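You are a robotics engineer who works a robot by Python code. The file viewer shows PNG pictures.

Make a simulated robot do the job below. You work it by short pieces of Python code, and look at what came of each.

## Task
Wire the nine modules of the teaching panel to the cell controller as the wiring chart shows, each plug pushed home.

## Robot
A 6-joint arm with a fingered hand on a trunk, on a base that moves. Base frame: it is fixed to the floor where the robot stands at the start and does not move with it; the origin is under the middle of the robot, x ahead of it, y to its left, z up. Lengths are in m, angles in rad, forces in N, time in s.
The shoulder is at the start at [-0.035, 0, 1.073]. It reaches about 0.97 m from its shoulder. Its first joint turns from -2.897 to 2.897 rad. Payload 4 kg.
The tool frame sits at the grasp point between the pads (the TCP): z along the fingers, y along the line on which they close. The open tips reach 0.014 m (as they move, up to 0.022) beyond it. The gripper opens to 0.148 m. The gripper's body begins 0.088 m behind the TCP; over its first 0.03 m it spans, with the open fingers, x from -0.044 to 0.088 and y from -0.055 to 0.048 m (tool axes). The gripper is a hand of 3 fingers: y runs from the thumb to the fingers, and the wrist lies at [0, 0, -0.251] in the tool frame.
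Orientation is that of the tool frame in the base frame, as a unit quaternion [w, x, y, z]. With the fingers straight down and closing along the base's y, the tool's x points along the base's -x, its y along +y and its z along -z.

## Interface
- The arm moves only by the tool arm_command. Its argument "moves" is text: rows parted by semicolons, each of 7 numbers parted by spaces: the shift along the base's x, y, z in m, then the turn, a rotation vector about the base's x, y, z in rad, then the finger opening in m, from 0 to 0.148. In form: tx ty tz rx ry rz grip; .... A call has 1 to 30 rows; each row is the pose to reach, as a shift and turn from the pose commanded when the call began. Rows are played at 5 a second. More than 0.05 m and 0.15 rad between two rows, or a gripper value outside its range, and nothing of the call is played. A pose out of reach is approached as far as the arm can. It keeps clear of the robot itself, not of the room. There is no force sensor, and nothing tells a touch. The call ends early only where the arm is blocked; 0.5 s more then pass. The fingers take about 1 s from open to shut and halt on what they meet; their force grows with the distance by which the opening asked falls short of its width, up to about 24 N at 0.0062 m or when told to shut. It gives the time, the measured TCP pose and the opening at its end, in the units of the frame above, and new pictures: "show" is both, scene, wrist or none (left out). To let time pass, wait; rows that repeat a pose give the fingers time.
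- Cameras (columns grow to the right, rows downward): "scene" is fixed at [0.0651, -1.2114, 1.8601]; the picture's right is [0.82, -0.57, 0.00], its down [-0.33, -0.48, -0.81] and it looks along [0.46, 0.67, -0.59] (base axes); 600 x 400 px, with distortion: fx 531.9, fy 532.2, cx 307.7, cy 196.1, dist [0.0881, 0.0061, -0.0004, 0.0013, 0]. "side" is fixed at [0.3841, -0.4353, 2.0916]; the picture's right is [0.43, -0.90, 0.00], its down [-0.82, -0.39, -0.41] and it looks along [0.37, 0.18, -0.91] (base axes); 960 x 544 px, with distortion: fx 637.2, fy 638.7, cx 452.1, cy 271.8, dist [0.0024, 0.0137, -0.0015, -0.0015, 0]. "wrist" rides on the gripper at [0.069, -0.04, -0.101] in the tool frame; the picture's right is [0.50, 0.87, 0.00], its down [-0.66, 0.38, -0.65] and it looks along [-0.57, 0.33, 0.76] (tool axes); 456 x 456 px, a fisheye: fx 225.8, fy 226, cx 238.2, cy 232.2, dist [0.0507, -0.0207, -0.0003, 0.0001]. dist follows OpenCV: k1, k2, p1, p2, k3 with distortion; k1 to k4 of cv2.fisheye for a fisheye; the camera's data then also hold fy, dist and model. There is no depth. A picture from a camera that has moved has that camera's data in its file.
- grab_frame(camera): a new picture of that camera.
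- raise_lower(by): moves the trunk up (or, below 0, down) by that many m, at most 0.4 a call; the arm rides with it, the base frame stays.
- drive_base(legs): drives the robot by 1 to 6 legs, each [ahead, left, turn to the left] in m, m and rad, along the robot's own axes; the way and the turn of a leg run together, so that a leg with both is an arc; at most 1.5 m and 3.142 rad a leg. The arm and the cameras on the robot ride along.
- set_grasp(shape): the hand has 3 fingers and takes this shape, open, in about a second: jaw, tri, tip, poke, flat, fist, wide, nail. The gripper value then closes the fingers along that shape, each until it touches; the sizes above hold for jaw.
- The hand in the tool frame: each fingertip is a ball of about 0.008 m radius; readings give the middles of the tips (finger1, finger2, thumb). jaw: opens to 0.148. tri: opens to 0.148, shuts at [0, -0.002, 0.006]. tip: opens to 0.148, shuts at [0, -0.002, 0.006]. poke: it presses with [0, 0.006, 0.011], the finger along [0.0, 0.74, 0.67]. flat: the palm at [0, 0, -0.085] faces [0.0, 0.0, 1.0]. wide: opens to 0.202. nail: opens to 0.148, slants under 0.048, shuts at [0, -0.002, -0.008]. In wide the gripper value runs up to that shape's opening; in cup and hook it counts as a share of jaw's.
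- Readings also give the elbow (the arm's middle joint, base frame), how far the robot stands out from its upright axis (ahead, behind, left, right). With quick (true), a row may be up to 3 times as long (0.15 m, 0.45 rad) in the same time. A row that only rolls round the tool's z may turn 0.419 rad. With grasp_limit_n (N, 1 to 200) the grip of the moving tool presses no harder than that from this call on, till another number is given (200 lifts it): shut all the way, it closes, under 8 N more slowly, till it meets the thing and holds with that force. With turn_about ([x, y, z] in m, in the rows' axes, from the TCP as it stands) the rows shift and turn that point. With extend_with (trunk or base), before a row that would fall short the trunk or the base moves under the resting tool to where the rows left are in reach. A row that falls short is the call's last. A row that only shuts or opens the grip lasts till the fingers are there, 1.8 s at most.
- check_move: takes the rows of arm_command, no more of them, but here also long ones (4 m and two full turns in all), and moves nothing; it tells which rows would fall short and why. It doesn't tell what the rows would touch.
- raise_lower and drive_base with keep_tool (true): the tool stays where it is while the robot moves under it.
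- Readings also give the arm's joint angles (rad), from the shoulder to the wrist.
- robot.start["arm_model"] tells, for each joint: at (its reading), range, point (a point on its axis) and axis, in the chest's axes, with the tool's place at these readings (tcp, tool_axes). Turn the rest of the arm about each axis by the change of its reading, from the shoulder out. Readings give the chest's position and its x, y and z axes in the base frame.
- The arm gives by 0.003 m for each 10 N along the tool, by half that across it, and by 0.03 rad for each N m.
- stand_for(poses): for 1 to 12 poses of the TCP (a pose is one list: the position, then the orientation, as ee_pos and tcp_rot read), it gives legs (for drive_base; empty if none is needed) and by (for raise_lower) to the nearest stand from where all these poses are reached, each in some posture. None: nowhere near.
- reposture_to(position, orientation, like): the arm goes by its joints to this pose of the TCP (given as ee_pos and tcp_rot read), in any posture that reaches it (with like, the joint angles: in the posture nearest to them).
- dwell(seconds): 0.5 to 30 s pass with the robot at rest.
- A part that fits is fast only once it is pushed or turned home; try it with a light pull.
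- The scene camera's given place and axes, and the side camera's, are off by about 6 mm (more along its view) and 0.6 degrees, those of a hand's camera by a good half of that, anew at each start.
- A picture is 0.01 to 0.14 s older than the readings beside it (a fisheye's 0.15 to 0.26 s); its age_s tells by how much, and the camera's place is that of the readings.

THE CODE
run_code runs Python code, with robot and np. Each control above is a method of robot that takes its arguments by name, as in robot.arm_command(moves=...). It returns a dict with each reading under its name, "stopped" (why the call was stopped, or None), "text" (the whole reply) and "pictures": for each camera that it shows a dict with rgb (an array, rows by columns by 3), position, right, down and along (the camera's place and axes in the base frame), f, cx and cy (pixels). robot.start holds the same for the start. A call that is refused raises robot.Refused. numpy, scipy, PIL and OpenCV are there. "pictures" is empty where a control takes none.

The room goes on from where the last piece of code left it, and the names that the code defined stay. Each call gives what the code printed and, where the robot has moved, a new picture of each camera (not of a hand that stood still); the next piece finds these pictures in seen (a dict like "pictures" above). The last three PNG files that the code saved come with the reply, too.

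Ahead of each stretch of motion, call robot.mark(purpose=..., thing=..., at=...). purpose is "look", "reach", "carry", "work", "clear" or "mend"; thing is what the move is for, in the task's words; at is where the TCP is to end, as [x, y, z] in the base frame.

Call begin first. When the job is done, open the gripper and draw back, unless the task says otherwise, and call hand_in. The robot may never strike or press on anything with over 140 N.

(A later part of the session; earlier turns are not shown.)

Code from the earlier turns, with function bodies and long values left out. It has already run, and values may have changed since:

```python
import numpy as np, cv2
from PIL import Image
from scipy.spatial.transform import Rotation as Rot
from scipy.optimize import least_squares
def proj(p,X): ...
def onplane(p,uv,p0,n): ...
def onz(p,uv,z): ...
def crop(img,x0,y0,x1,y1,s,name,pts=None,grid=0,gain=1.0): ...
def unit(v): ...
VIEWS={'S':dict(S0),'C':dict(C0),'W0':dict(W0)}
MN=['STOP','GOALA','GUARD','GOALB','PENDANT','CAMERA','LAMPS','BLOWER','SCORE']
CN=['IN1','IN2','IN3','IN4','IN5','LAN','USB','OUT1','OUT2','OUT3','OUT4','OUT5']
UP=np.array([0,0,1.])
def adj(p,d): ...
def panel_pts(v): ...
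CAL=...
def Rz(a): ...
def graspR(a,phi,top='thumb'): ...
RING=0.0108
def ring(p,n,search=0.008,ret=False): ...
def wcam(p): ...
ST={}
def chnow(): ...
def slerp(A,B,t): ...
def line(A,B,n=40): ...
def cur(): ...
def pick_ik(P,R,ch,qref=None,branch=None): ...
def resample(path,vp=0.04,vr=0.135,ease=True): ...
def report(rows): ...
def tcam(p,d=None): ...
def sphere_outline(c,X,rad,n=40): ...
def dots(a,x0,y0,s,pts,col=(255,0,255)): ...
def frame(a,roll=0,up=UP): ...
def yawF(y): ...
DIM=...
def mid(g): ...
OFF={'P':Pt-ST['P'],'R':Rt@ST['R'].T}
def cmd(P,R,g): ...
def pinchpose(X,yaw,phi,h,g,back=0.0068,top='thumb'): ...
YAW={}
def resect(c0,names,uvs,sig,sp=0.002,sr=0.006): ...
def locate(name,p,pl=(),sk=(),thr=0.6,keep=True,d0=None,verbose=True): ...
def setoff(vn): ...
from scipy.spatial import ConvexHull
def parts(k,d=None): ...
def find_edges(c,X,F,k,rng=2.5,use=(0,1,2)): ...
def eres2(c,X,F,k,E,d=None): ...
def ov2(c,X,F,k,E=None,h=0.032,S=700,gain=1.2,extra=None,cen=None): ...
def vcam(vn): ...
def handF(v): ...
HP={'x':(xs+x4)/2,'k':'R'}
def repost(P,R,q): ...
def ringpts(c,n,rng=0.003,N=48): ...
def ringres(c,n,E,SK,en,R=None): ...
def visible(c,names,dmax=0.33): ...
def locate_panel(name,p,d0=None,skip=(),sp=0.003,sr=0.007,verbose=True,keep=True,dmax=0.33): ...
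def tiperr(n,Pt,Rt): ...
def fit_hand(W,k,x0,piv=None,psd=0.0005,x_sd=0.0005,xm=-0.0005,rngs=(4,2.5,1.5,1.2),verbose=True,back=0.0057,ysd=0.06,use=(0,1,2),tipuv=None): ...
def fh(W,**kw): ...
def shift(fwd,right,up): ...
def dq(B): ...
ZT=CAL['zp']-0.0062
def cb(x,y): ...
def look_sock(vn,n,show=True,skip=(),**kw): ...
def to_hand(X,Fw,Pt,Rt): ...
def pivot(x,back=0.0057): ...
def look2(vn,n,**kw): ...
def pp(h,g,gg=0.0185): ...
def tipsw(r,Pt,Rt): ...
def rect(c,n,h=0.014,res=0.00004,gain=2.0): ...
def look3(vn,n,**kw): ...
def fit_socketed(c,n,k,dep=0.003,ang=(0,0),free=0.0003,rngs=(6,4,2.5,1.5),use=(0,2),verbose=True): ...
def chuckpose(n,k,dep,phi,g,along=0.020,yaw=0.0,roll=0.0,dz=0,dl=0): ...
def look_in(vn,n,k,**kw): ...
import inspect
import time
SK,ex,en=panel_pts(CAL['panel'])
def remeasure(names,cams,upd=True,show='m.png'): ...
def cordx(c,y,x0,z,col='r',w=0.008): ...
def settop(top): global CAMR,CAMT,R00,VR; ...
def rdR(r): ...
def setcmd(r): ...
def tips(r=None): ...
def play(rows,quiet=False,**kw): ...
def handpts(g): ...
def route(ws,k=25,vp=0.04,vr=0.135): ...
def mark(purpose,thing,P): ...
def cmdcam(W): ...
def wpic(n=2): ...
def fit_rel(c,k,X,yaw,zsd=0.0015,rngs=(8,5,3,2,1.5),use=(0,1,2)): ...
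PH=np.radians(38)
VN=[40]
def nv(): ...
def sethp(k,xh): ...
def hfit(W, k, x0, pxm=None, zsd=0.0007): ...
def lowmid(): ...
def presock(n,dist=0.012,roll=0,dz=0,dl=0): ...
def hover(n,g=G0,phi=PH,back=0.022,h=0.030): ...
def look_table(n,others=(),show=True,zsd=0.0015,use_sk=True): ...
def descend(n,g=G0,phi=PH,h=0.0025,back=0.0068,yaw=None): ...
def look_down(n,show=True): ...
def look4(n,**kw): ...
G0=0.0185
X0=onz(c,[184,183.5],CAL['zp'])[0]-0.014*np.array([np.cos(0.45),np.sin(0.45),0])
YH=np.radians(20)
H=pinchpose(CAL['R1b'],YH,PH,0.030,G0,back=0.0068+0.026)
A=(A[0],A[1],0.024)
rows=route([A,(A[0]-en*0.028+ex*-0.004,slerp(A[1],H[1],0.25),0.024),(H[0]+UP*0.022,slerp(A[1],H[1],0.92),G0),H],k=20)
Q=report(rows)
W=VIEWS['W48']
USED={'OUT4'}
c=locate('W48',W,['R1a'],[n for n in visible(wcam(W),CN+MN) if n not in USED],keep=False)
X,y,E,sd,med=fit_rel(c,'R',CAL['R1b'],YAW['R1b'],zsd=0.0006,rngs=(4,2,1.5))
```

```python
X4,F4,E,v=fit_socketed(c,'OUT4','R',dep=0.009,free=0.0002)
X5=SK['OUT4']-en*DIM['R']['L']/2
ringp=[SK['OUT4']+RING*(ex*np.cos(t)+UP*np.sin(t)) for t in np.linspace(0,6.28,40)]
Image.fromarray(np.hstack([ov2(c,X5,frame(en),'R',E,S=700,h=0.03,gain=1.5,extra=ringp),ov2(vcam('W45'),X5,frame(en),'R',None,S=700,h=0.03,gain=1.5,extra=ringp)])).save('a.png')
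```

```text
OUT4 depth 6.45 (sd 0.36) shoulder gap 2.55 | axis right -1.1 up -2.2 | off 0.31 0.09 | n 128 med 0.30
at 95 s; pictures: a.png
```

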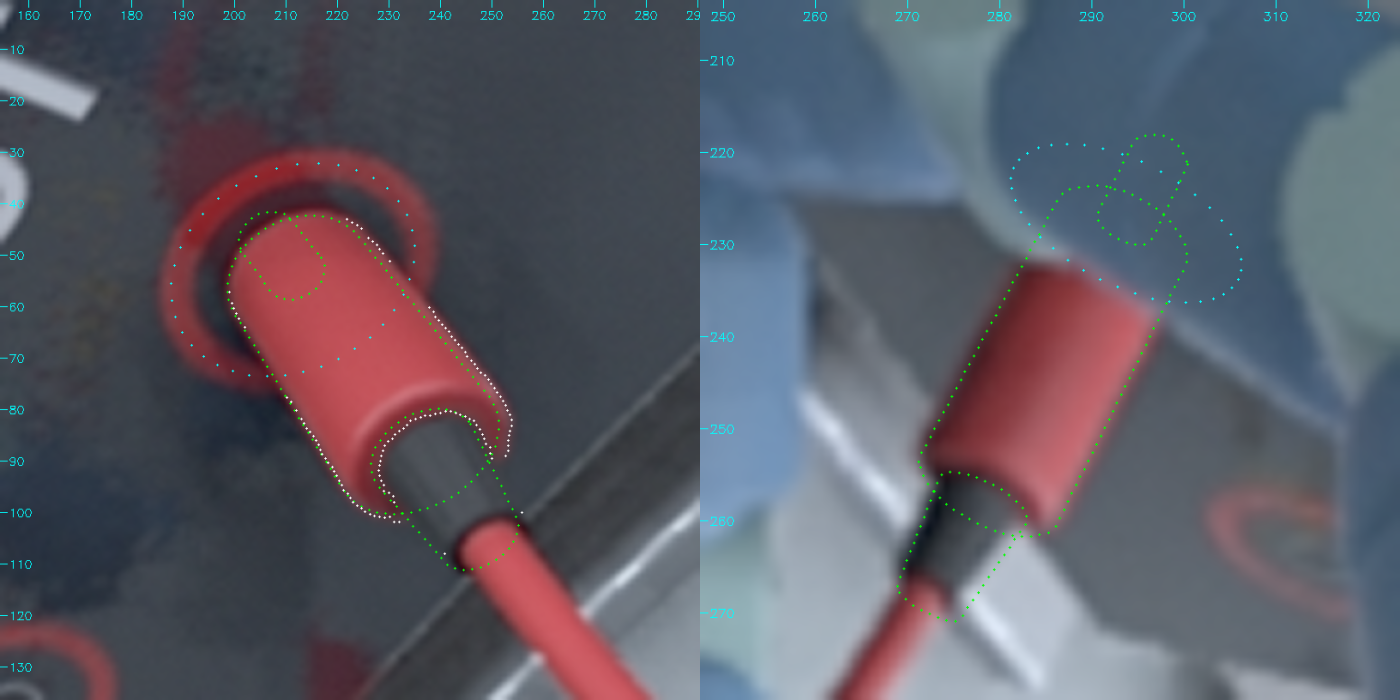

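```python
src='''
SEATED={}
def seatpose(n,k,a=(0,0),gap=0):
    SK,ex,en=panel_pts(CAL['panel']); ax=unit(en+ex*a[0]+UP*a[1]); return SK[n]-ax*(DIM[k]['L']/2+gap),frame(ax)
def rob(q): return np.sign(q)*np.sqrt(np.log1p(q*q))
def inview(c,X,dmax):
    u=proj(c,X)[0]; return np.hypot(u[0]-238,u[1]-232)<235 and 3<u.min() and u.max()<453 and np.linalg.norm(X-c['position'])<dmax
def locate_panel(name,p,d0=None,skip=(),sp=0.003,sr=0.006,verbose=True,keep=False,dmax=0.33,table=()):
    c0=wcam(p); SK,ex,en=panel_pts(CAL['panel']); d=np.zeros(6) if d0 is None else d0
    names=[n for n in visible(c0,CN+MN,dmax) if n not in skip]; ob=[]
    for n in names:
        if n in SEATED: continue
        u,s=ring(adj(c0,d),n,search=0.012)
        if s>0.6: ob.append((n,u))
    if ob: d,_,_=resect(c0,[o[0] for o in ob],[o[1] for o in ob],[0.7]*len(ob),sp,sr)
    sp_=[n for n in SEATED if n not in skip and inview(c0,SK[n]-en*0.014,0.2)]; tb=[n for n in table if inview(c0,CAL[n],0.25)]
    x=np.r_[d,np.zeros(2*len(sp_)+3*len(tb))]
    def objs(v):
        o=[(SEATED[n],*seatpose(n,SEATED[n],v[6+2*i:8+2*i])) for i,n in enumerate(sp_)]; w=v[6+2*len(sp_):].reshape(-1,3)
        return o+[(n[0],CAL[n]+np.r_[w[i,:2],0],yawF(YAW[n]+w[i,2])) for i,n in enumerate(tb)]
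    pri=np.r_[[sp]*3,[sr]*3,[0.015]*(2*len(sp_)),[0.0007,0.0007,0.04]*len(tb)]
    for rng,rp in ((0.003,5),(0.0015,2.5),(0.001,1.5)):
        c=adj(c0,x[:6]); Es={n:ringpts(c,n,rng) for n in names}; Es={n:e for n,e in Es.items() if len(e)>=8}
        Ep=[find_edges(c,X,F,k,rp,use=(0,)) for k,X,F in objs(x)]
        def f(v):
            c=adj(c0,v[:6]); r=[]
            for n,e in Es.items():
                px=c['f']*RING/np.linalg.norm(SK[n]-c['position']); r.append(rob(ringres(c,n,e,SK,en)/0.4)*min(1,px/25))
            for (k,X,F),E in zip(objs(v),Ep):
                if len(E)>=12: r.append(rob(eres2(c,X,F,k,E)/0.5)*0.4)
            return np.concatenate(r+[v/pri])
        s=least_squares(f,x,x_scale=pri,max_nfev=12); x=s.x
    d=x[:6]; c=adj(c0,d); VIEWS[name]=dict(p); CAL[name]=d
    if verbose: print(name,'sd',np.round(np.sqrt(np.diag(np.linalg.inv(s.jac.T@s.jac)))[:6]*1000,1),{n:(len(e),round(float(np.median(np.abs(ringres(c,n,e,SK,en)))),2)) for n,e in Es.items()},dict(zip(sp_+tb,map(len,Ep))))
    return c,Es
'''
open('lib18.py','w').write(src); exec(src); SEATED['OUT4']='R'
t0=time.time(); c,Es=locate_panel('W48',W,table=['R1a']); print(time.time()-t0); setoff('W48')
X,y,E,sd,med=fit_rel(c,'R',CAL['R1b'],YAW['R1b'],zsd=0.0006,rngs=(4,2,1.5)); print(X,np.degrees(y),sd*1000,med,len(E))
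_=fit_socketed(c,'OUT4','R',dep=0.009,free=0.0002)
```

```text
W48 sd [0.4 0.4 0.2 2.8 2.2 2.9] {'OUT2': (37, 0.13), 'OUT3': (48, 0.1), 'OUT4': (27, 0.08)} {'OUT4': 82, 'R1a': 56}
4.324010848999023
true-cmd mm [0.4 0.6 5.3] mrad [-8.5 -2.3 11.4]
[ 0.9476 -0.2384  0.8273] 29.672063548294588 [ 0.4323  0.5026  0.5638 10.4166] 0.15830742041089252 77
OUT4 depth 7.06 (sd 0.34) shoulder gap 1.94 | axis right -0.8 up -2.8 | off 0.22 0.14 | n 131 med 0.31
at 95 s; pictures: none, as the robot has not moved
```

```python
X,F=seatpose('OUT4','R'); E=find_edges(c,X,F,'R',4,use=(0,2))
def f(v):
    d=dict(DIM['R']); d.update(L=v[0],D=v[1],b0=v[2]); ax=unit(en+ex*v[3]+UP*v[4])
    return np.r_[eres2(c,SK['OUT4']+ex*v[5]+UP*v[6]-ax*v[0]/2,frame(ax),'R',E,d),v[3:5]/0.03*0.3,v[5:]/0.0003*0.3]
s=least_squares(f,[0.0283,0.0124,0.008,0,0,0,0],x_scale='jac',loss='cauchy',f_scale=0.4); print(s.x*1000,np.median(np.abs(s.fun)))
src='''
def silh(c,X,F,k,E):
    # fixed correspondences: model point (plug axes), image normal and offset for each edge point
    M=np.zeros((len(E),3)); N=np.zeros((len(E),2)); w=np.ones(len(E))
    for j,p in enumerate(parts(k)):
        m=np.where(E[:,2]==j)[0]
        if not len(m): continue
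        uv=proj(c,X+p@F.T); H=ConvexHull(uv); i=(E[m,:2]@H.equations[:,:2].T+H.equations[:,2]).argmax(1); a,b=H.simplices[i].T
        d=uv[b]-uv[a]; t=np.clip(((E[m,:2]-uv[a])*d).sum(1)/(d*d).sum(1),0,1)[:,None]
        M[m]=p[a]*(1-t)+p[b]*t; N[m]=H.equations[i,:2]; w[m]=0.6 if j==1 else 1
    return M,N*w[:,None],E[:,:2]
def sres(c,X,F,S): return ((S[2]-proj(c,X+S[0]@F.T))*S[1]).sum(1)
def camR(p): 
    R=np.array([p['right'],p['down'],p['along']],float).T
    if abs(R[:,0]@R[:,1])+abs(R[:,0]@R[:,2])+abs(R[:,2]@R[:,2]-1)<1e-9: return R
    u,s,vt=np.linalg.svd(R); return u@vt
'''
open('lib19.py','w').write(src); exec(src)
s18=open('lib18.py').read().replace("Ep=[find_edges(c,X,F,k,rp,use=(0,)) for k,X,F in objs(x)]","Ep=[find_edges(c,X,F,k,rp,use=(0,)) for k,X,F in objs(x)]; Sp=[silh(c,X,F,k,E) for (k,X,F),E in zip(objs(x),Ep)]").replace("""for (k,X,F),E in zip(objs(v),Ep):
                if len(E)>=12: r.append(rob(eres2(c,X,F,k,E)/0.5)*0.4)""","""for (k,X,F),S_ in zip(objs(v),Sp):
                if len(S_[0])>=12: r.append(rob(sres(c,X,F,S_)/0.5)*0.4)""").replace("SEATED={}\n","").replace("max_nfev=12","max_nfev=6")
open('lib18.py','w').write(s18); exec(s18)
t0=time.time(); c,Es=locate_panel('W48',W,table=['R1a']); print(time.time()-t0); setoff('W48')
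import cProfile,pstats; pr=cProfile.Profile(); pr.enable(); locate_panel('W48',W,verbose=False,table=['R1a']); pr.disable(); pstats.Stats(pr).sort_stats('cumtime').print_stats(14)
```

```text
[28.1375 12.9813  7.8615  1.4222  0.181   0.0179 -0.0864] 0.11660308583751089
W48 sd [0.4 0.4 0.2 2.8 2.2 2.9] {'OUT2': (37, 0.13), 'OUT3': (48, 0.1), 'OUT4': (27, 0.08)} {'OUT4': 83, 'R1a': 56}
3.1504430770874023
true-cmd mm [0.4 0.6 5.3] mrad [-8.6 -2.2 11.3]
         300189 function calls (300164 primitive calls) in 3.996 seconds

   Ordered by: cumulative time
   List reduced from 279 to 14 due to restriction <14>

   ncalls  tottime  percall  cumtime  percall filename:lineno(function)
        1    0.003    0.003    3.996    3.996 <string>:7(locate_panel)
      216    0.042    0.000    3.045    0.014 <string>:24(f)
at 95 s; pictures: none, as the robot has not moved
```

```python
DIM['R'].update(D=0.013,L=0.028,b0=0.0079); DIM['Y'].update(D=0.013,L=0.028,b0=0.0079,bl=0.0097,b1=0.0056)
src='''
def gn(f,x,sc,it=3):
    for i in range(it):
        r=f(x); J=np.array([(f(x+sc*1e-3*e)-r)/1e-3 for e in np.eye(len(x))]).T
        for j in range(3):
            dx=np.zeros(len(x)) if j==0 else dx
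            q=r+J@dx; n=len(q)-len(x); w=np.r_[f.w/(1+q[:n]**2),np.ones(len(x))]
            A=J.T@(J*w[:,None]); dx=-np.linalg.solve(A,J.T@(w*r))
        x=x+dx*sc
    return x,np.sqrt(np.diag(np.linalg.inv(A)))*sc,r+J@dx
def locate_panel(name,p,d0=None,skip=(),sp=0.003,sr=0.006,verbose=True,keep=False,dmax=0.33,table=()):
    c0=wcam(p); SK,ex,en=panel_pts(CAL['panel']); d=np.zeros(6) if d0 is None else d0
    names=[n for n in visible(c0,CN+MN,dmax) if n not in skip]; ob=[]
    for n in names:
        if n in SEATED: continue
        u,s=ring(adj(c0,d),n,search=0.012)
        if s>0.6: ob.append((n,u))
    if ob: d,_,_=resect(c0,[o[0] for o in ob],[o[1] for o in ob],[0.7]*len(ob),sp,sr)
    sp_=[n for n in SEATED if n not in skip and inview(c0,SK[n]-en*0.014,0.2)]; tb=[n for n in table if inview(c0,CAL[n],0.25)]
    x=np.r_[d,np.zeros(2*len(sp_)+3*len(tb))]; pri=np.r_[[sp]*3,[sr]*3,[0.015]*(2*len(sp_)),[0.0007,0.0007,0.04]*len(tb)]
    for rng,rp in ((0.003,5),(0.0015,2.5),(0.001,1.5)):
        c=adj(c0,x[:6]); Es={n:ringpts(c,n,rng) for n in names}; Es={n:e for n,e in Es.items() if len(e)>=8}
        X0=[np.zeros((0,3))]; U=[np.zeros((0,2))]; N=[np.zeros((0,2))]; Wt=[np.zeros(0)]; G=[np.zeros((0,3,len(x)-6))]; cnt={}
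        for n,e in Es.items():
            D=onplane(c,e,SK[n],en)-SK[n]; D/=np.linalg.norm(D,axis=1)[:,None]; Xr=SK[n]+D*RING; tv=proj(c,Xr+np.cross(en,D)*1e-4)-proj(c,Xr); tv/=np.linalg.norm(tv,axis=1)[:,None]
            X0.append(Xr); U.append(e); N.append(np.c_[tv[:,1],-tv[:,0]]/0.4); Wt.append(np.full(len(e),min(1,c['f']*RING/np.linalg.norm(SK[n]-c['position'])/25)**2)); G.append(np.zeros((len(e),3,len(x)-6))); cnt[n]=len(e)
        for i,n in enumerate(sp_+tb):
            if n in SEATED: k=SEATED[n]; j=2*i; X,F=seatpose(n,k,x[6+j:8+j])
            else: k=n[0]; j=2*len(sp_)+3*(i-len(sp_)); X=CAL[n]+np.r_[x[6+j:8+j],0]; F=yawF(YAW[n]+x[8+j])
            E=find_edges(c,X,F,k,rp,use=(0,))
            if len(E)<12: continue
            M,Nn,e=silh(c,X,F,k,E); Xw=X+M@F.T; g=np.zeros((len(e),3,len(x)-6))
            if n in SEATED: l=(Xw-SK[n])@en; g[:,:,j]=l[:,None]*ex; g[:,:,j+1]=l[:,None]*UP
            else: g[:,0,j]=1; g[:,1,j+1]=1; g[:,:,j+2]=np.cross(UP,Xw-X)
            X0.append(Xw-g@x[6:]); U.append(e); N.append(Nn/0.5); Wt.append(np.full(len(e),0.16)); G.append(g); cnt[n+'*']=len(e)
        X0,U,N,Wt,G=map(np.concatenate,(X0,U,N,Wt,G))
        def f(v): return np.r_[((U-proj(adj(c0,v[:6]),X0+G@v[6:]))*N).sum(1),v/pri]
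        f.w=Wt; x,sd,r=gn(f,x,pri,2)
    d=x[:6]; c=adj(c0,d); VIEWS[name]=dict(p); CAL[name]=d
    if verbose: print(name,'sd',np.round(sd[:6]*1000,1),cnt,'med %.2f'%np.median(np.abs(r)))
    return c,Es
'''
open('lib20.py','w').write(src); exec(src)
t0=time.time(); c,Es=locate_panel('W48',W,table=['R1a']); print(time.time()-t0); setoff('W48')
X,y,E,sd,med=fit_rel(c,'R',CAL['R1b'],YAW['R1b'],zsd=0.002,rngs=(4,2,1.5)); print(X,np.degrees(y),sd*1000,med,len(E))
X,y,E,sd,med=fit_rel(c,'R',CAL['R1b'],YAW['R1b'],zsd=0.0006,rngs=(4,2,1.5)); print(X,np.degrees(y),sd*1000,med,len(E))
_=fit_socketed(c,'OUT4','R',dep=0.009,free=0.0002)
```

```text
W48 sd [0.4 0.4 0.2 2.8 2.1 2.8] {'OUT2': 37, 'OUT3': 48, 'OUT4': 28, 'OUT4*': 83, 'R1a*': 57} med 0.29
0.6197617053985596
true-cmd mm [0.3 0.6 5.4] mrad [-8.9 -1.7 10.6]
[ 0.9488 -0.2367  0.825 ] 30.024269852212967 [ 0.8307  1.0858  1.2755 10.9386] 0.15853486046608634 74
[ 0.9477 -0.2381  0.8267] 29.911906061587526 [ 0.4139  0.5024  0.5671 11.04  ] 0.20090677716761185 77
OUT4 depth 8.85 (sd 0.29) shoulder gap 0.15 | axis right 0.1 up 0.2 | off 0.03 -0.02 | n 131 med 0.14
at 95 s; pictures: none, as the robot has not moved
```

```python
CAL['R1b']=np.r_[X[:2],CAL['zp']]; YAW['R1b']=np.radians(29)
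OFF['R']=Rot.from_rotvec([-0.004,-0.002,0.005]).as_matrix()
def descend(n,g=0.0185,phi=PH,h=0.001,back=0.0068,skew=0):
    a=np.array([np.cos(YAW[n]),np.sin(YAW[n]),0])
    G=pinchpose(CAL[n]-a*back,YAW[n]+skew,phi,h,g,back=0)
    return [(G[0]+UP*0.022-a*0.006,G[1],g),(G[0]+UP*0.014,G[1],g),(G[0]+UP*0.006,G[1],g),G]
rows=descend('R1b',skew=np.radians(-7.5)); Q=report(rows)
mark('mend','red lead for SCORE - OUT 3',rows[-1][0]); r=play(rows)
xh=look_down('R1b')
```

```text
rows 4 clear table/panel/chart/wall [-0.012  0.006  0.131  0.881]
 margin 0.06 max dq [0.01 0.06 0.   0.09 0.06 0.04 0.02] end q [-0.45  0.75  0.    1.78  0.21 -0.46  2.94]
t 96.6 err [1.2 0.9 8.4] [ 5. -5. -7.] gap 0.0193 tips [[13.5, 3.4, 3.8], [-13.3, 4.0, 3.5], [-0.2, -16.9, 6.4]] q [-0.45, 0.74, 0.0, 1.78, 0.24, -0.46, 2.92]
grip fit [-0.7  3.   9.9] [37.4  8.6 -0.4] pivot [0.1 6.4 5.5] n 103 med 0.34
tips mid rel. plug: along -5.5 left -0.0 above 3.3
at 97 s; pictures: scene, wrist, side, a.png
```

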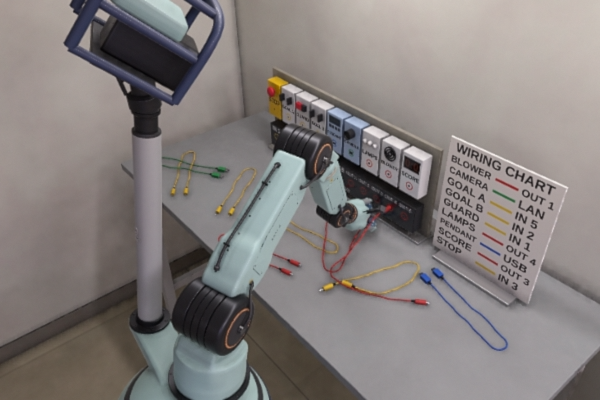

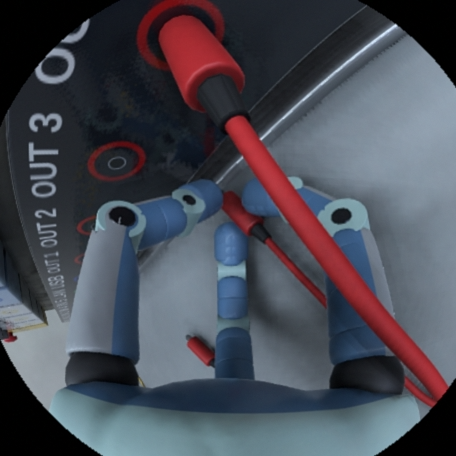

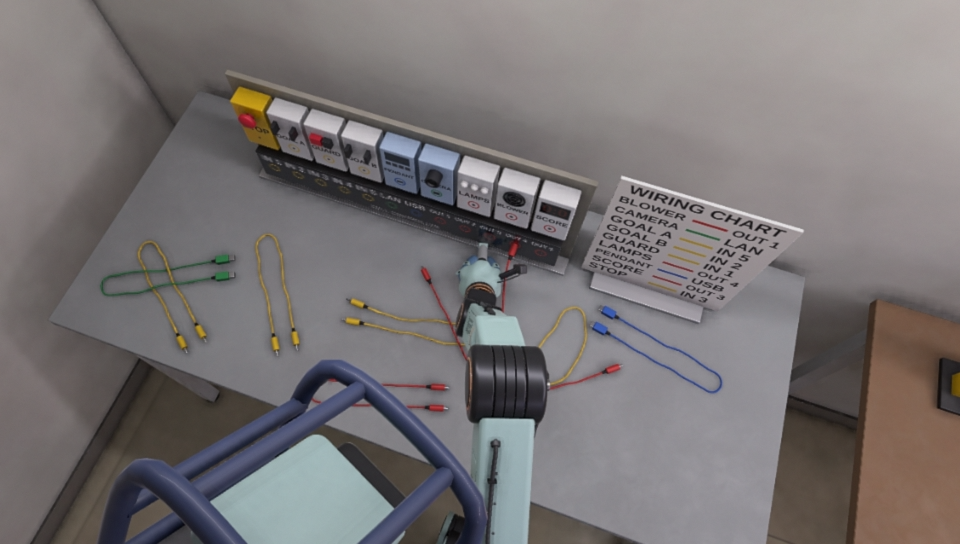

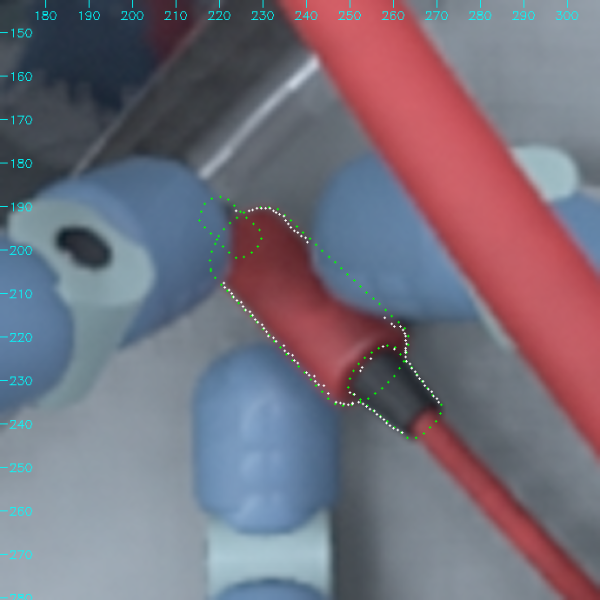

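```python
W=wpic(3); vn=nv(); c,Es=locate_panel(vn,W,table=['R1a']); Pt,Rt=setoff(vn)
print('tips over table',[np.round((Pt+Rt@np.array(t)/1000)[2]-ZT,4) for t in tips()],ZT)
X,y,E,sd,med=fit_rel(c,'R',CAL['R1b'],YAW['R1b'],zsd=0.003,rngs=(4,2,1.5)); print(X,np.degrees(y),sd*1000,med,len(E))
xh=to_hand(X,yawF(y),Pt,Rt); print(handF(xh[3:]).T@(lowmid()-xh[:3])*1000)
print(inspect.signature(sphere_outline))
a=crop(W['rgb'],185,165,305,285,7,None,gain=1.5,grid=10); t=tcam(W)
for f_ in np.array(tips())/1000:
    v=unit(f_-t['position']); e1=unit(np.cross(v,[0,0,1])); e2=np.cross(v,e1)
    dots(a,185,165,7,proj(t,[f_+0.008*(e1*np.cos(s)+e2*np.sin(s)) for s in np.linspace(0,6.28,50)]),(255,255,0))
Image.fromarray(a).save('a.png')
```

```text
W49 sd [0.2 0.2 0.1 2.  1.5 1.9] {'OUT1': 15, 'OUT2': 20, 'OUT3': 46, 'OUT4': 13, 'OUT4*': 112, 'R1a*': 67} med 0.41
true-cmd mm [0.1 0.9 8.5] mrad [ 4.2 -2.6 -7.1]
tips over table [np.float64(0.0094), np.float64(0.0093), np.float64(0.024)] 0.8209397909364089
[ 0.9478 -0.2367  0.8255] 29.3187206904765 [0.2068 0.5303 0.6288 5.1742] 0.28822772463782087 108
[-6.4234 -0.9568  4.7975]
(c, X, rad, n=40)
at 97 s; pictures: a.png
```

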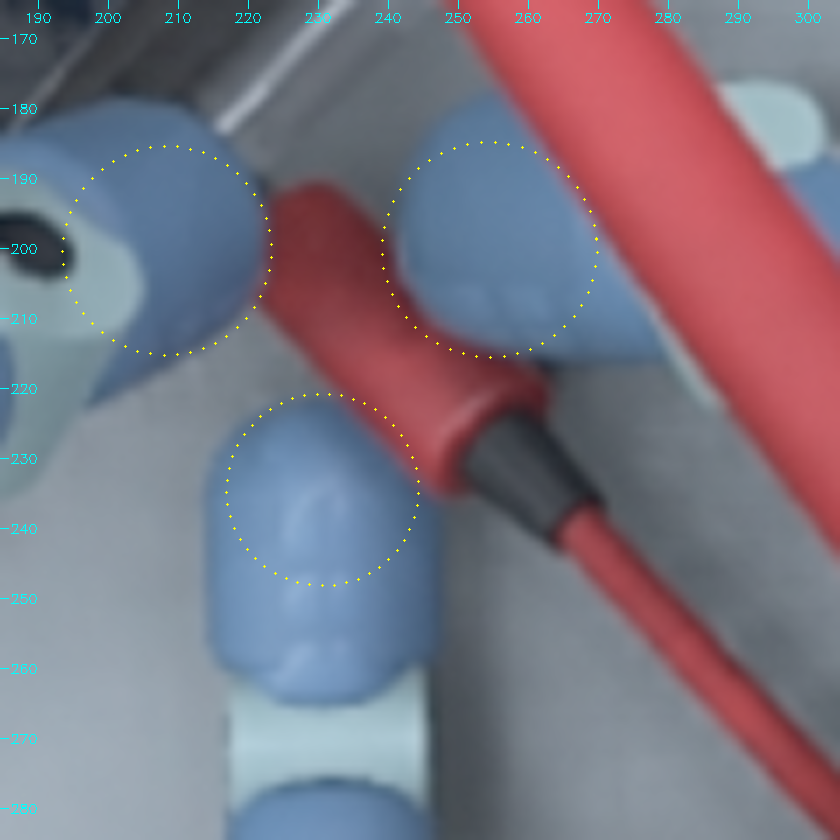

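```python
mark('mend','red lead for SCORE - OUT 3',ST['P']); r=play([(ST['P'],ST['R'],0.012)],grasp_limit_n=13)
xh=look_down('R1b',show=False); sethp('R',xh)
OFF0=dict(P=np.array([0.0005,0.0015,0.002]),R=Rot.from_rotvec([0.0,-0.003,0.003]).as_matrix()); OFF.update(OFF0)
B=presock('OUT3',0.010); A=cur(); L=(A[0]+UP*0.026-en*0.004,slerp(A[1],B[1],0.25),0.012)
rows=route([A,L,(B[0]-en*0.012-UP*0.006,B[1],0.012),B],k=16); Q=report(rows)
mark('carry','red lead for SCORE - OUT 3',B[0]); r=play(rows); robot.grab_frame(camera='wrist')
e=look4('OUT3')
```

```text
t 97.5 err [0.7 2.1 4.5] [ 5. -5. -7.] gap 0.0152 tips [[10.9, 2.4, 2.9], [-11.9, 2.9, 3.1], [0.0, -10.3, 4.7]] q [-0.45, 0.74, 0.0, 1.78, 0.23, -0.46, 2.92]
grip fit [-0.7  0.9  8.3] [37.8  7.  -0.4] pivot [-0.   4.4  3.9] n 59 med 0.18
tips mid rel. plug: along -5.3 left 0.4 above 1.9
rows 5 clear table/panel/chart/wall [0.003 0.01  0.137 0.835]
 margin 0.15 max dq [0.05 0.04 0.   0.04 0.3  0.05 0.17] end q [-0.6   0.63  0.    1.76  1.19 -0.58  2.35]
t 99.0 err [-0.7  1.2  2.7] [ 0. -2. -6.] gap 0.0153 tips [[11.6, 2.8, 3.8], [-12.5, 2.3, 3.7], [0.5, -8.5, 2.5]] q [-0.6, 0.63, 0.0, 1.75, 1.2, -0.58, 2.34]
true-cmd mm [-2.7  1.8  1.3] mrad [ 2.9 -2.8  5.1]
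centre [-0.8  2.9 10.4] pitch/yaw/roll [35.8  3.9 -0.4] sd [0.4 0.3 0.6 1.3 0.7 0.1] pinch [-0.4  6.2  5.8] tip [ -2.3 -10.5  29. ] n [34, 0, 35] med 0.24
tip: gap 12.78 right 0.56 up -4.33 mm | axis right 2.9 up -2.0 roll 0.4 deg
tips mid rel. plug: along -5.2 left 0.0 above 4.2
at 99 s; pictures: scene, wrist, side, a.png
```

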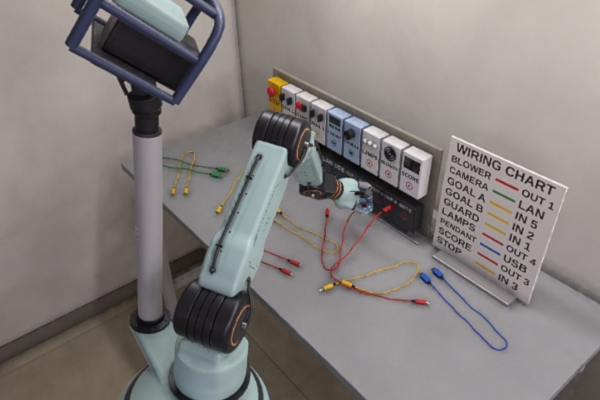

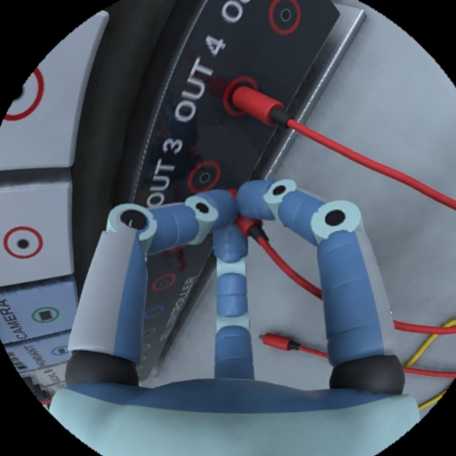

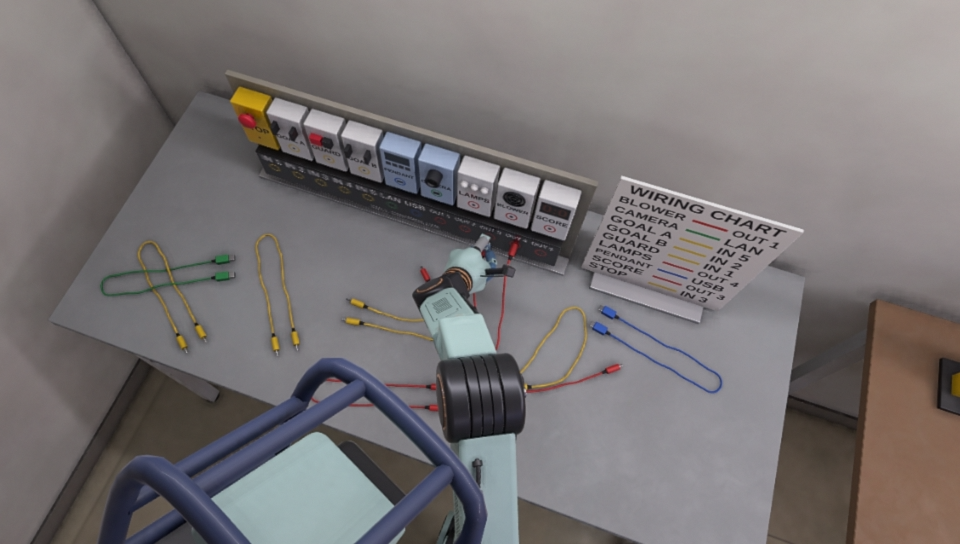

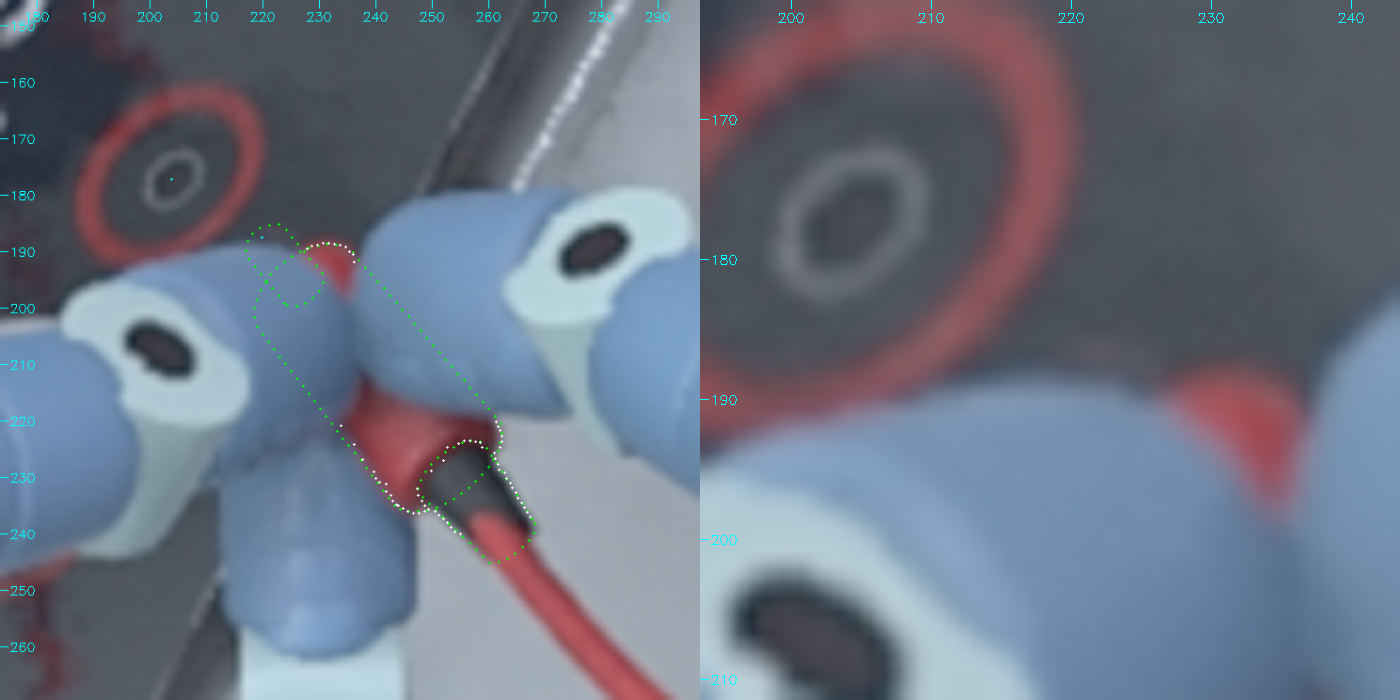

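```python
HP['y0']=HP['x'][4]
B=presock('OUT3',0.0045,dz=0.0003); mark('carry','red lead for SCORE - OUT 3',B[0]); print(dq(B))
r=play(line(cur(),B,3)[1:]); robot.grab_frame(camera='wrist')
e=look4('OUT3')
```

```text
[  19.7   -0.5    0.    11.5 -135.4    9.2   77.3]
t 99.9 err [0.9 1.3 2. ] [ 3. -5. -5.] gap 0.0147 tips [[11.1, 2.7, 3.4], [-11.6, 3.1, 4.2], [-0.1, -8.0, 1.8]] q [-0.58, 0.63, 0.0, 1.77, 1.06, -0.57, 2.43]
true-cmd mm [-1.3  1.2  2.2] mrad [-0.5 -3.5 -6.1]
centre [-0.6  2.9 10.1] pitch/yaw/roll [38.2  2.9 -0.4] sd [0.4 0.5 0.7 2.1 1.2 0.1] pinch [-0.3  6.4  5.7] tip [ -1.7 -11.3  28.2] n [23, 0, 38] med 0.19
tip: gap 3.41 right 1.66 up 2.32 mm | axis right 1.7 up 2.4 roll -0.4 deg
tips mid rel. plug: along -5.0 left -0.1 above 3.9
at 100 s; pictures: scene, wrist, side, a.png
```

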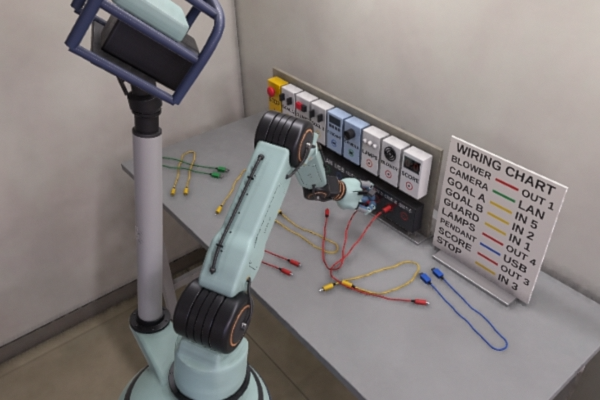

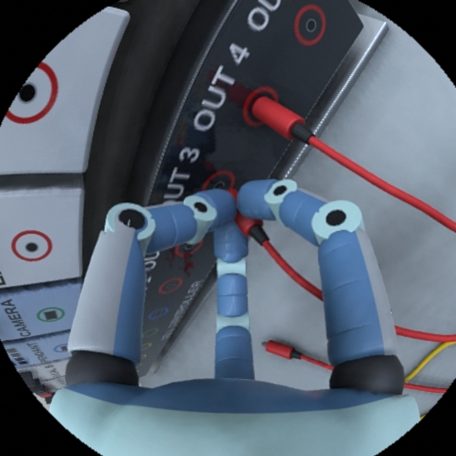

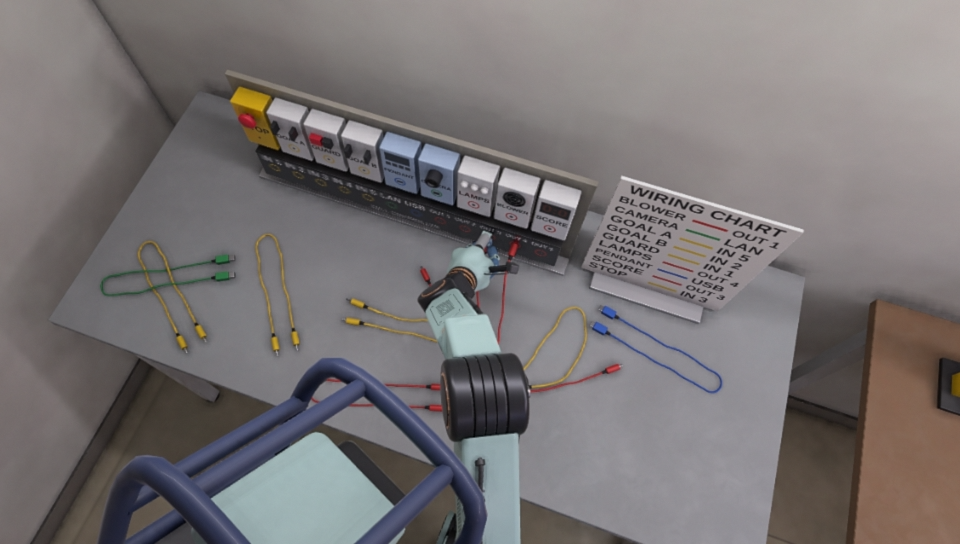

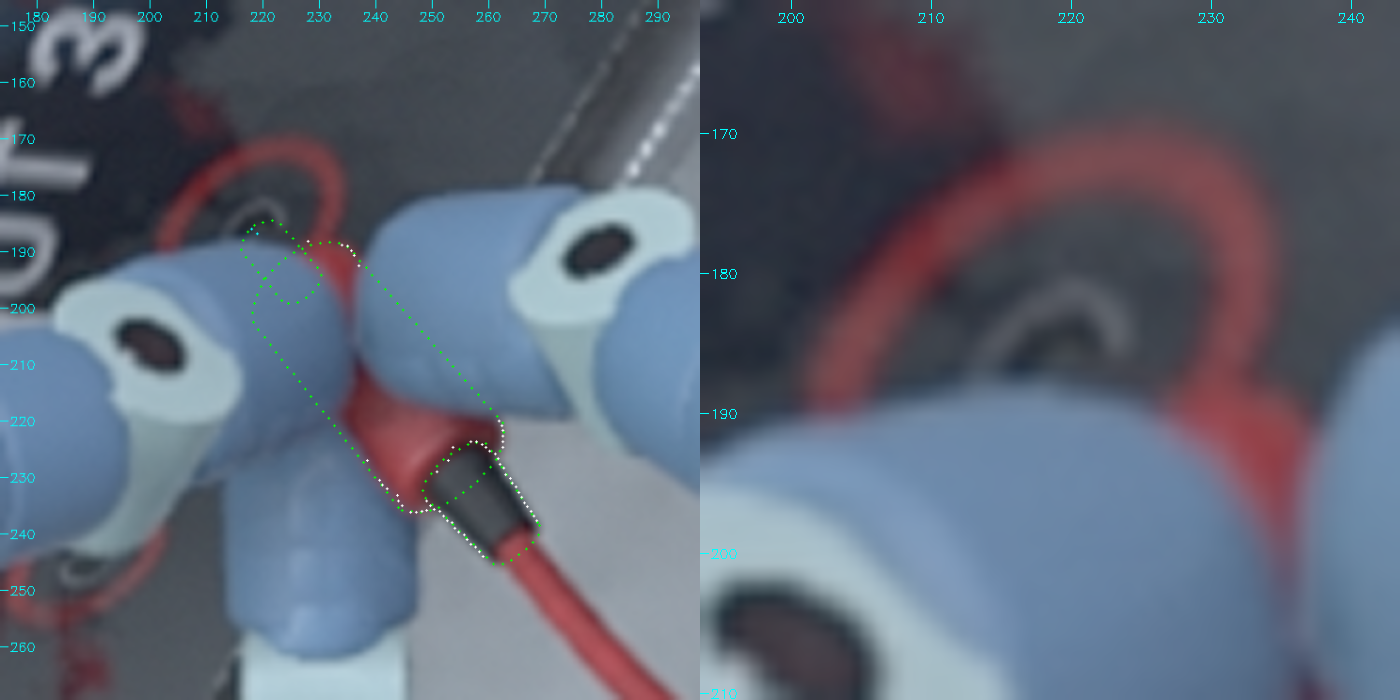

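```python
rows=[shift(0.0025,-0.0016,-0.0020),shift(0.004,-0.0018,-0.0023),shift(0.0070,-0.0016,-0.0020)]
mark('work','red plug into OUT 3',rows[-1][0])
r=play(rows); robot.grab_frame(camera='wrist')
e=look4('OUT3'); _=fit_socketed(vcam('W%d'%VN[0]),'OUT3','R',dep=-e[0],rngs=(3,2,1.5))
```

```text
t 100.8 err [-1.5  2.   2.1] [ 3. -4. -2.] gap 0.0152 tips [[11.1, 2.7, 3.4], [-11.6, 3.1, 4.2], [0.4, -7.2, 2.6]] q [-0.58, 0.65, 0.0, 1.74, 1.07, -0.56, 2.41]
true-cmd mm [-3.8  0.8  2.5] mrad [ 4.  -3.9 -1.9]
centre [-0.1  3.6 10. ] pitch/yaw/roll [36.7  1.1 -0.4] sd [0.4 0.3 0.6 1.6 0.8 0.1] pinch [0.  7.  5.4] tip [ -0.5 -10.2  28.4] n [22, 0, 37] med 0.15
tip: gap -0.51 right 1.25 up -0.45 mm | axis right 3.3 up 0.9 roll -0.0 deg
tips mid rel. plug: along -4.6 left 0.2 above 4.3
OUT3 depth 1.52 (sd 0.46) shoulder gap 7.48 | axis right 3.6 up 4.5 | off 0.10 -0.03 | n 69 med 0.24
at 101 s; pictures: scene, wrist, side, a.png
```

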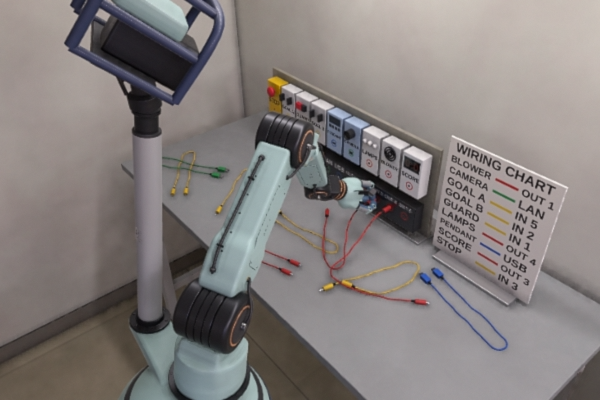

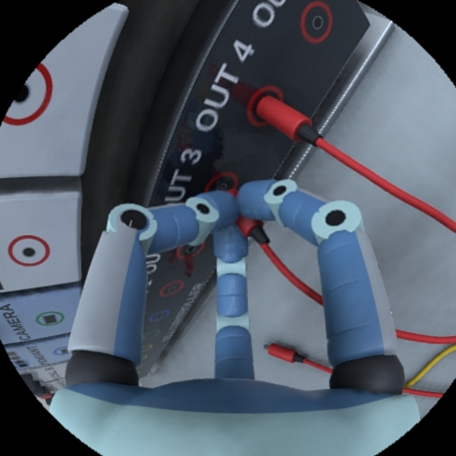

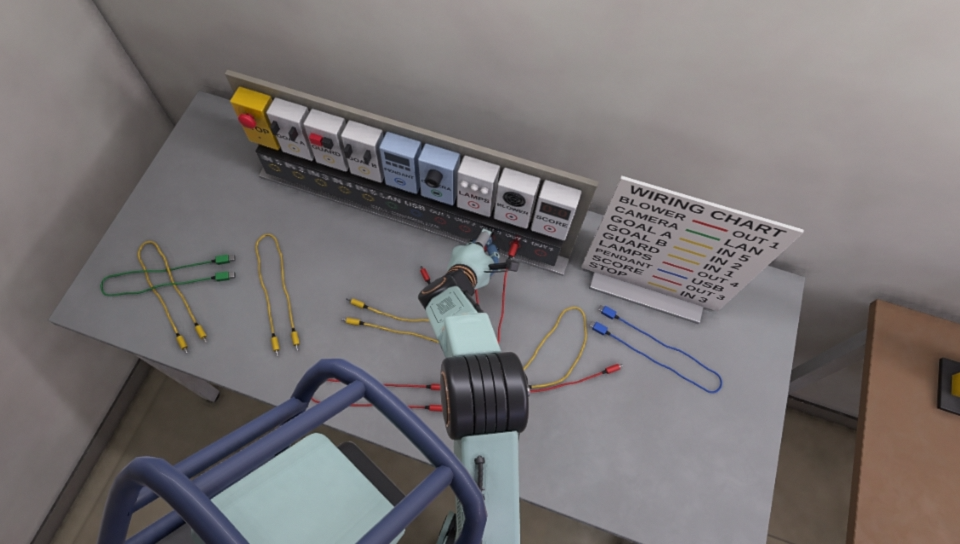

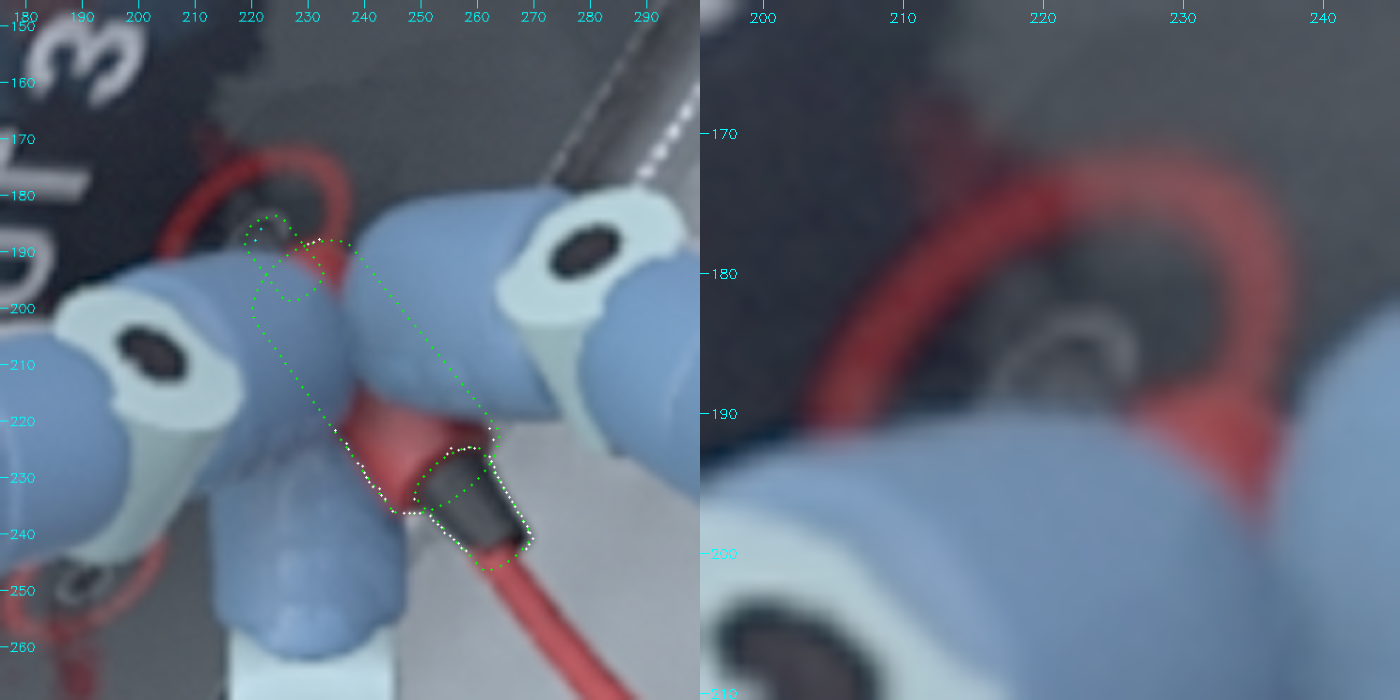

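```python
rows=[shift(0.002,0.0010,0.0010),shift(0.004,0.0014,0.0014),shift(0.006,0.0014,0.0016)]
mark('work','red plug into OUT 3',rows[-1][0])
r=play(rows); robot.grab_frame(camera='wrist')
e=look4('OUT3'); _=fit_socketed(vcam('W%d'%VN[0]),'OUT3','R',dep=-e[0],rngs=(3,2,1.5))
```

```text
t 101.7 err [-3.2  2.8  2.8] [ 4. -2. -3.] gap 0.0152 tips [[11.1, 2.7, 3.4], [-11.7, 4.8, 3.7], [0.4, -7.2, 2.6]] q [-0.57, 0.65, 0.0, 1.73, 1.08, -0.55, 2.39]
true-cmd mm [-5.8  1.3  2.9] mrad [ 4.5 -1.3  0.3]
centre [-0.6  4.8  9.9] pitch/yaw/roll [36.9  1.8 -0.4] sd [0.4 0.3 0.6 1.4 0.7 0.1] pinch [-0.5  8.2  5.3] tip [-1.4 -9.  28.3] n [35, 0, 44] med 0.23
tip: gap -3.82 right 0.91 up 0.61 mm | axis right 2.4 up 1.0 roll 0.0 deg
tips mid rel. plug: along -4.4 left -0.2 above 4.7
OUT3 depth 4.39 (sd 0.41) shoulder gap 4.61 | axis right 2.2 up 1.2 | off 0.15 -0.01 | n 78 med 0.27
at 102 s; pictures: scene, wrist, side, a.png
```

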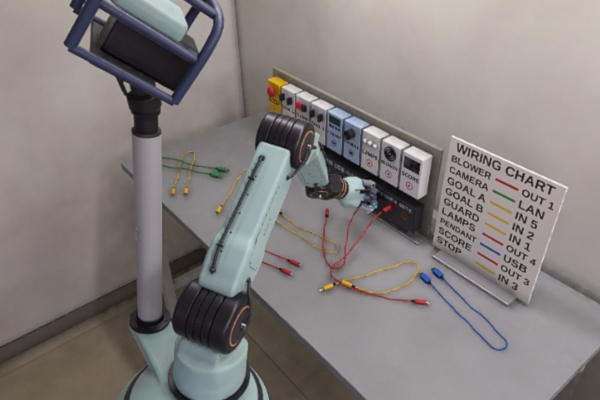

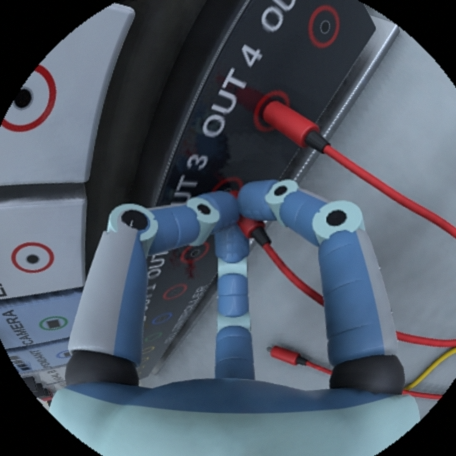

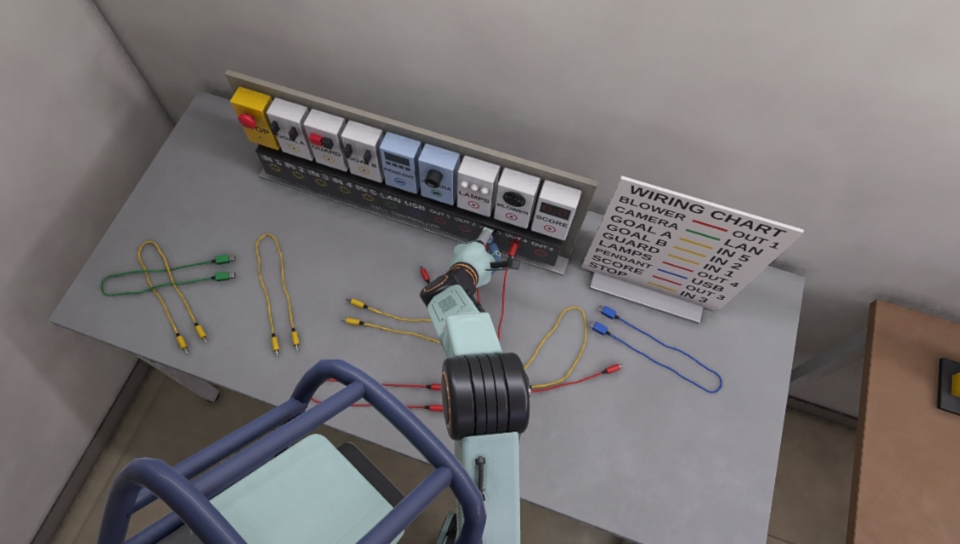

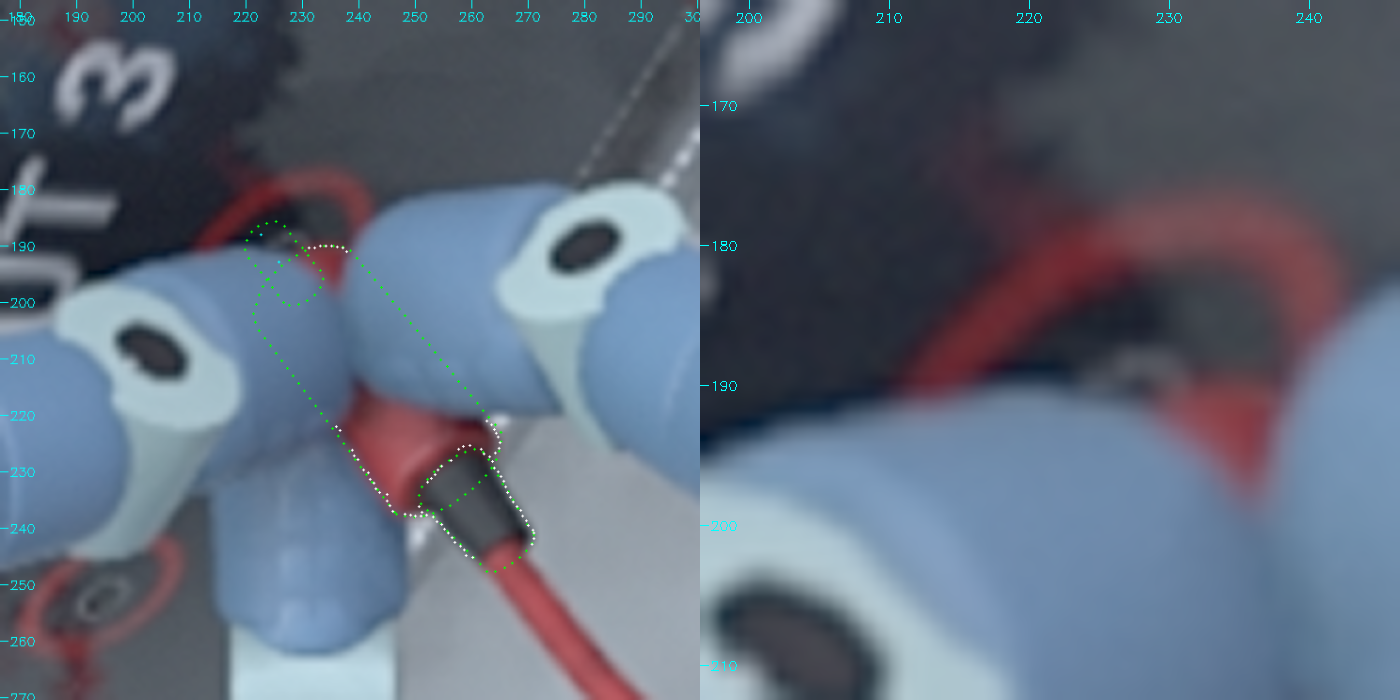

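```python
src='''
def chuckpose(n,k,dep,phi,g,along=0.020,yaw=0.0,roll=0.0,dz=0,dl=0):
    SK,ex,en=panel_pts(CAL['panel']); a=Rz(yaw)@en; R=Rot.from_rotvec(en*roll).as_matrix()@graspR(a,phi)
    m=SK[n]-en*(DIM[k]['pl']-dep+along)+UP*dz+ex*dl
    return cmd(m-R@np.array([0,0,0.004]),R,g)
def look_in(n,k,dep,ang=(0,0),show=True,rngs=(6,4,2.5,1.5),**kw):
    W=wpic(); vn=nv(); c,Es=locate_panel(vn,W,verbose=False); Pt,Rt=setoff(vn)
    X,F,E,v=fit_socketed(c,n,k,dep=dep,ang=ang,rngs=rngs,**kw); xh=to_hand(X,F,Pt,Rt); print('   in hand',np.round(xh[:3]*1000,1),np.round(np.degrees(xh[3:]),1))
    if show: Image.fromarray(ov2(c,X,F,k,E,S=600,gain=1.6,h=0.036)).save('a.png')
    return v
def relower(n,k,dep,unload,free,thing,phi=np.radians(13),g=0.034,**kw):
    U=shift(-unload,0,0); OFF['P']=np.array(free); OFF['R']=np.eye(3); B=chuckpose(n,k,dep,phi,g,**kw); O=(U[0],U[1],g)
    rows=resample(line(O,B,20),0.02,0.12,ease=False); report(rows)
    mark('work',thing,B[0]); play([U,O]+rows); return look_in(n,k,dep,ang=(0,0.06))
'''
open('lib21.py','w').write(src); exec(src)
v=relower('OUT3','R',0.0042,0.004,[-0.0005,0.0013,0.002],'red plug in OUT 3 (square grip to press home)')
```

```text
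rows 4 clear table/panel/chart/wall [ 0.048 -0.002  0.162  0.848]
 margin 0.12 max dq [0.   0.05 0.   0.06 0.23 0.14 0.21] end q [-0.57  0.8   0.    1.86  0.53 -1.09  2.89]
t 104.1 err [2.2 1.8 2.4] [ 6. -4.  2.] gap 0.0349 tips [[21.4, 11.7, 5.4], [-20.3, 11.7, 5.9], [-0.3, -28.0, 7.3]] q [-0.57, 0.8, 0.0, 1.86, 0.53, -1.09, 2.89]
true-cmd mm [0.7 1.2 1.9] mrad [ 1.8 10.2 -4. ]
OUT3 depth 4.31 (sd 0.60) shoulder gap 4.69 | axis right -0.7 up 1.6 | off 0.06 -0.01 | n 86 med 0.20
   in hand [ 0.1 -0.8  8.9] [15.1  1.  -0.1]
at 104 s; pictures: scene, wrist, side, a.png
```

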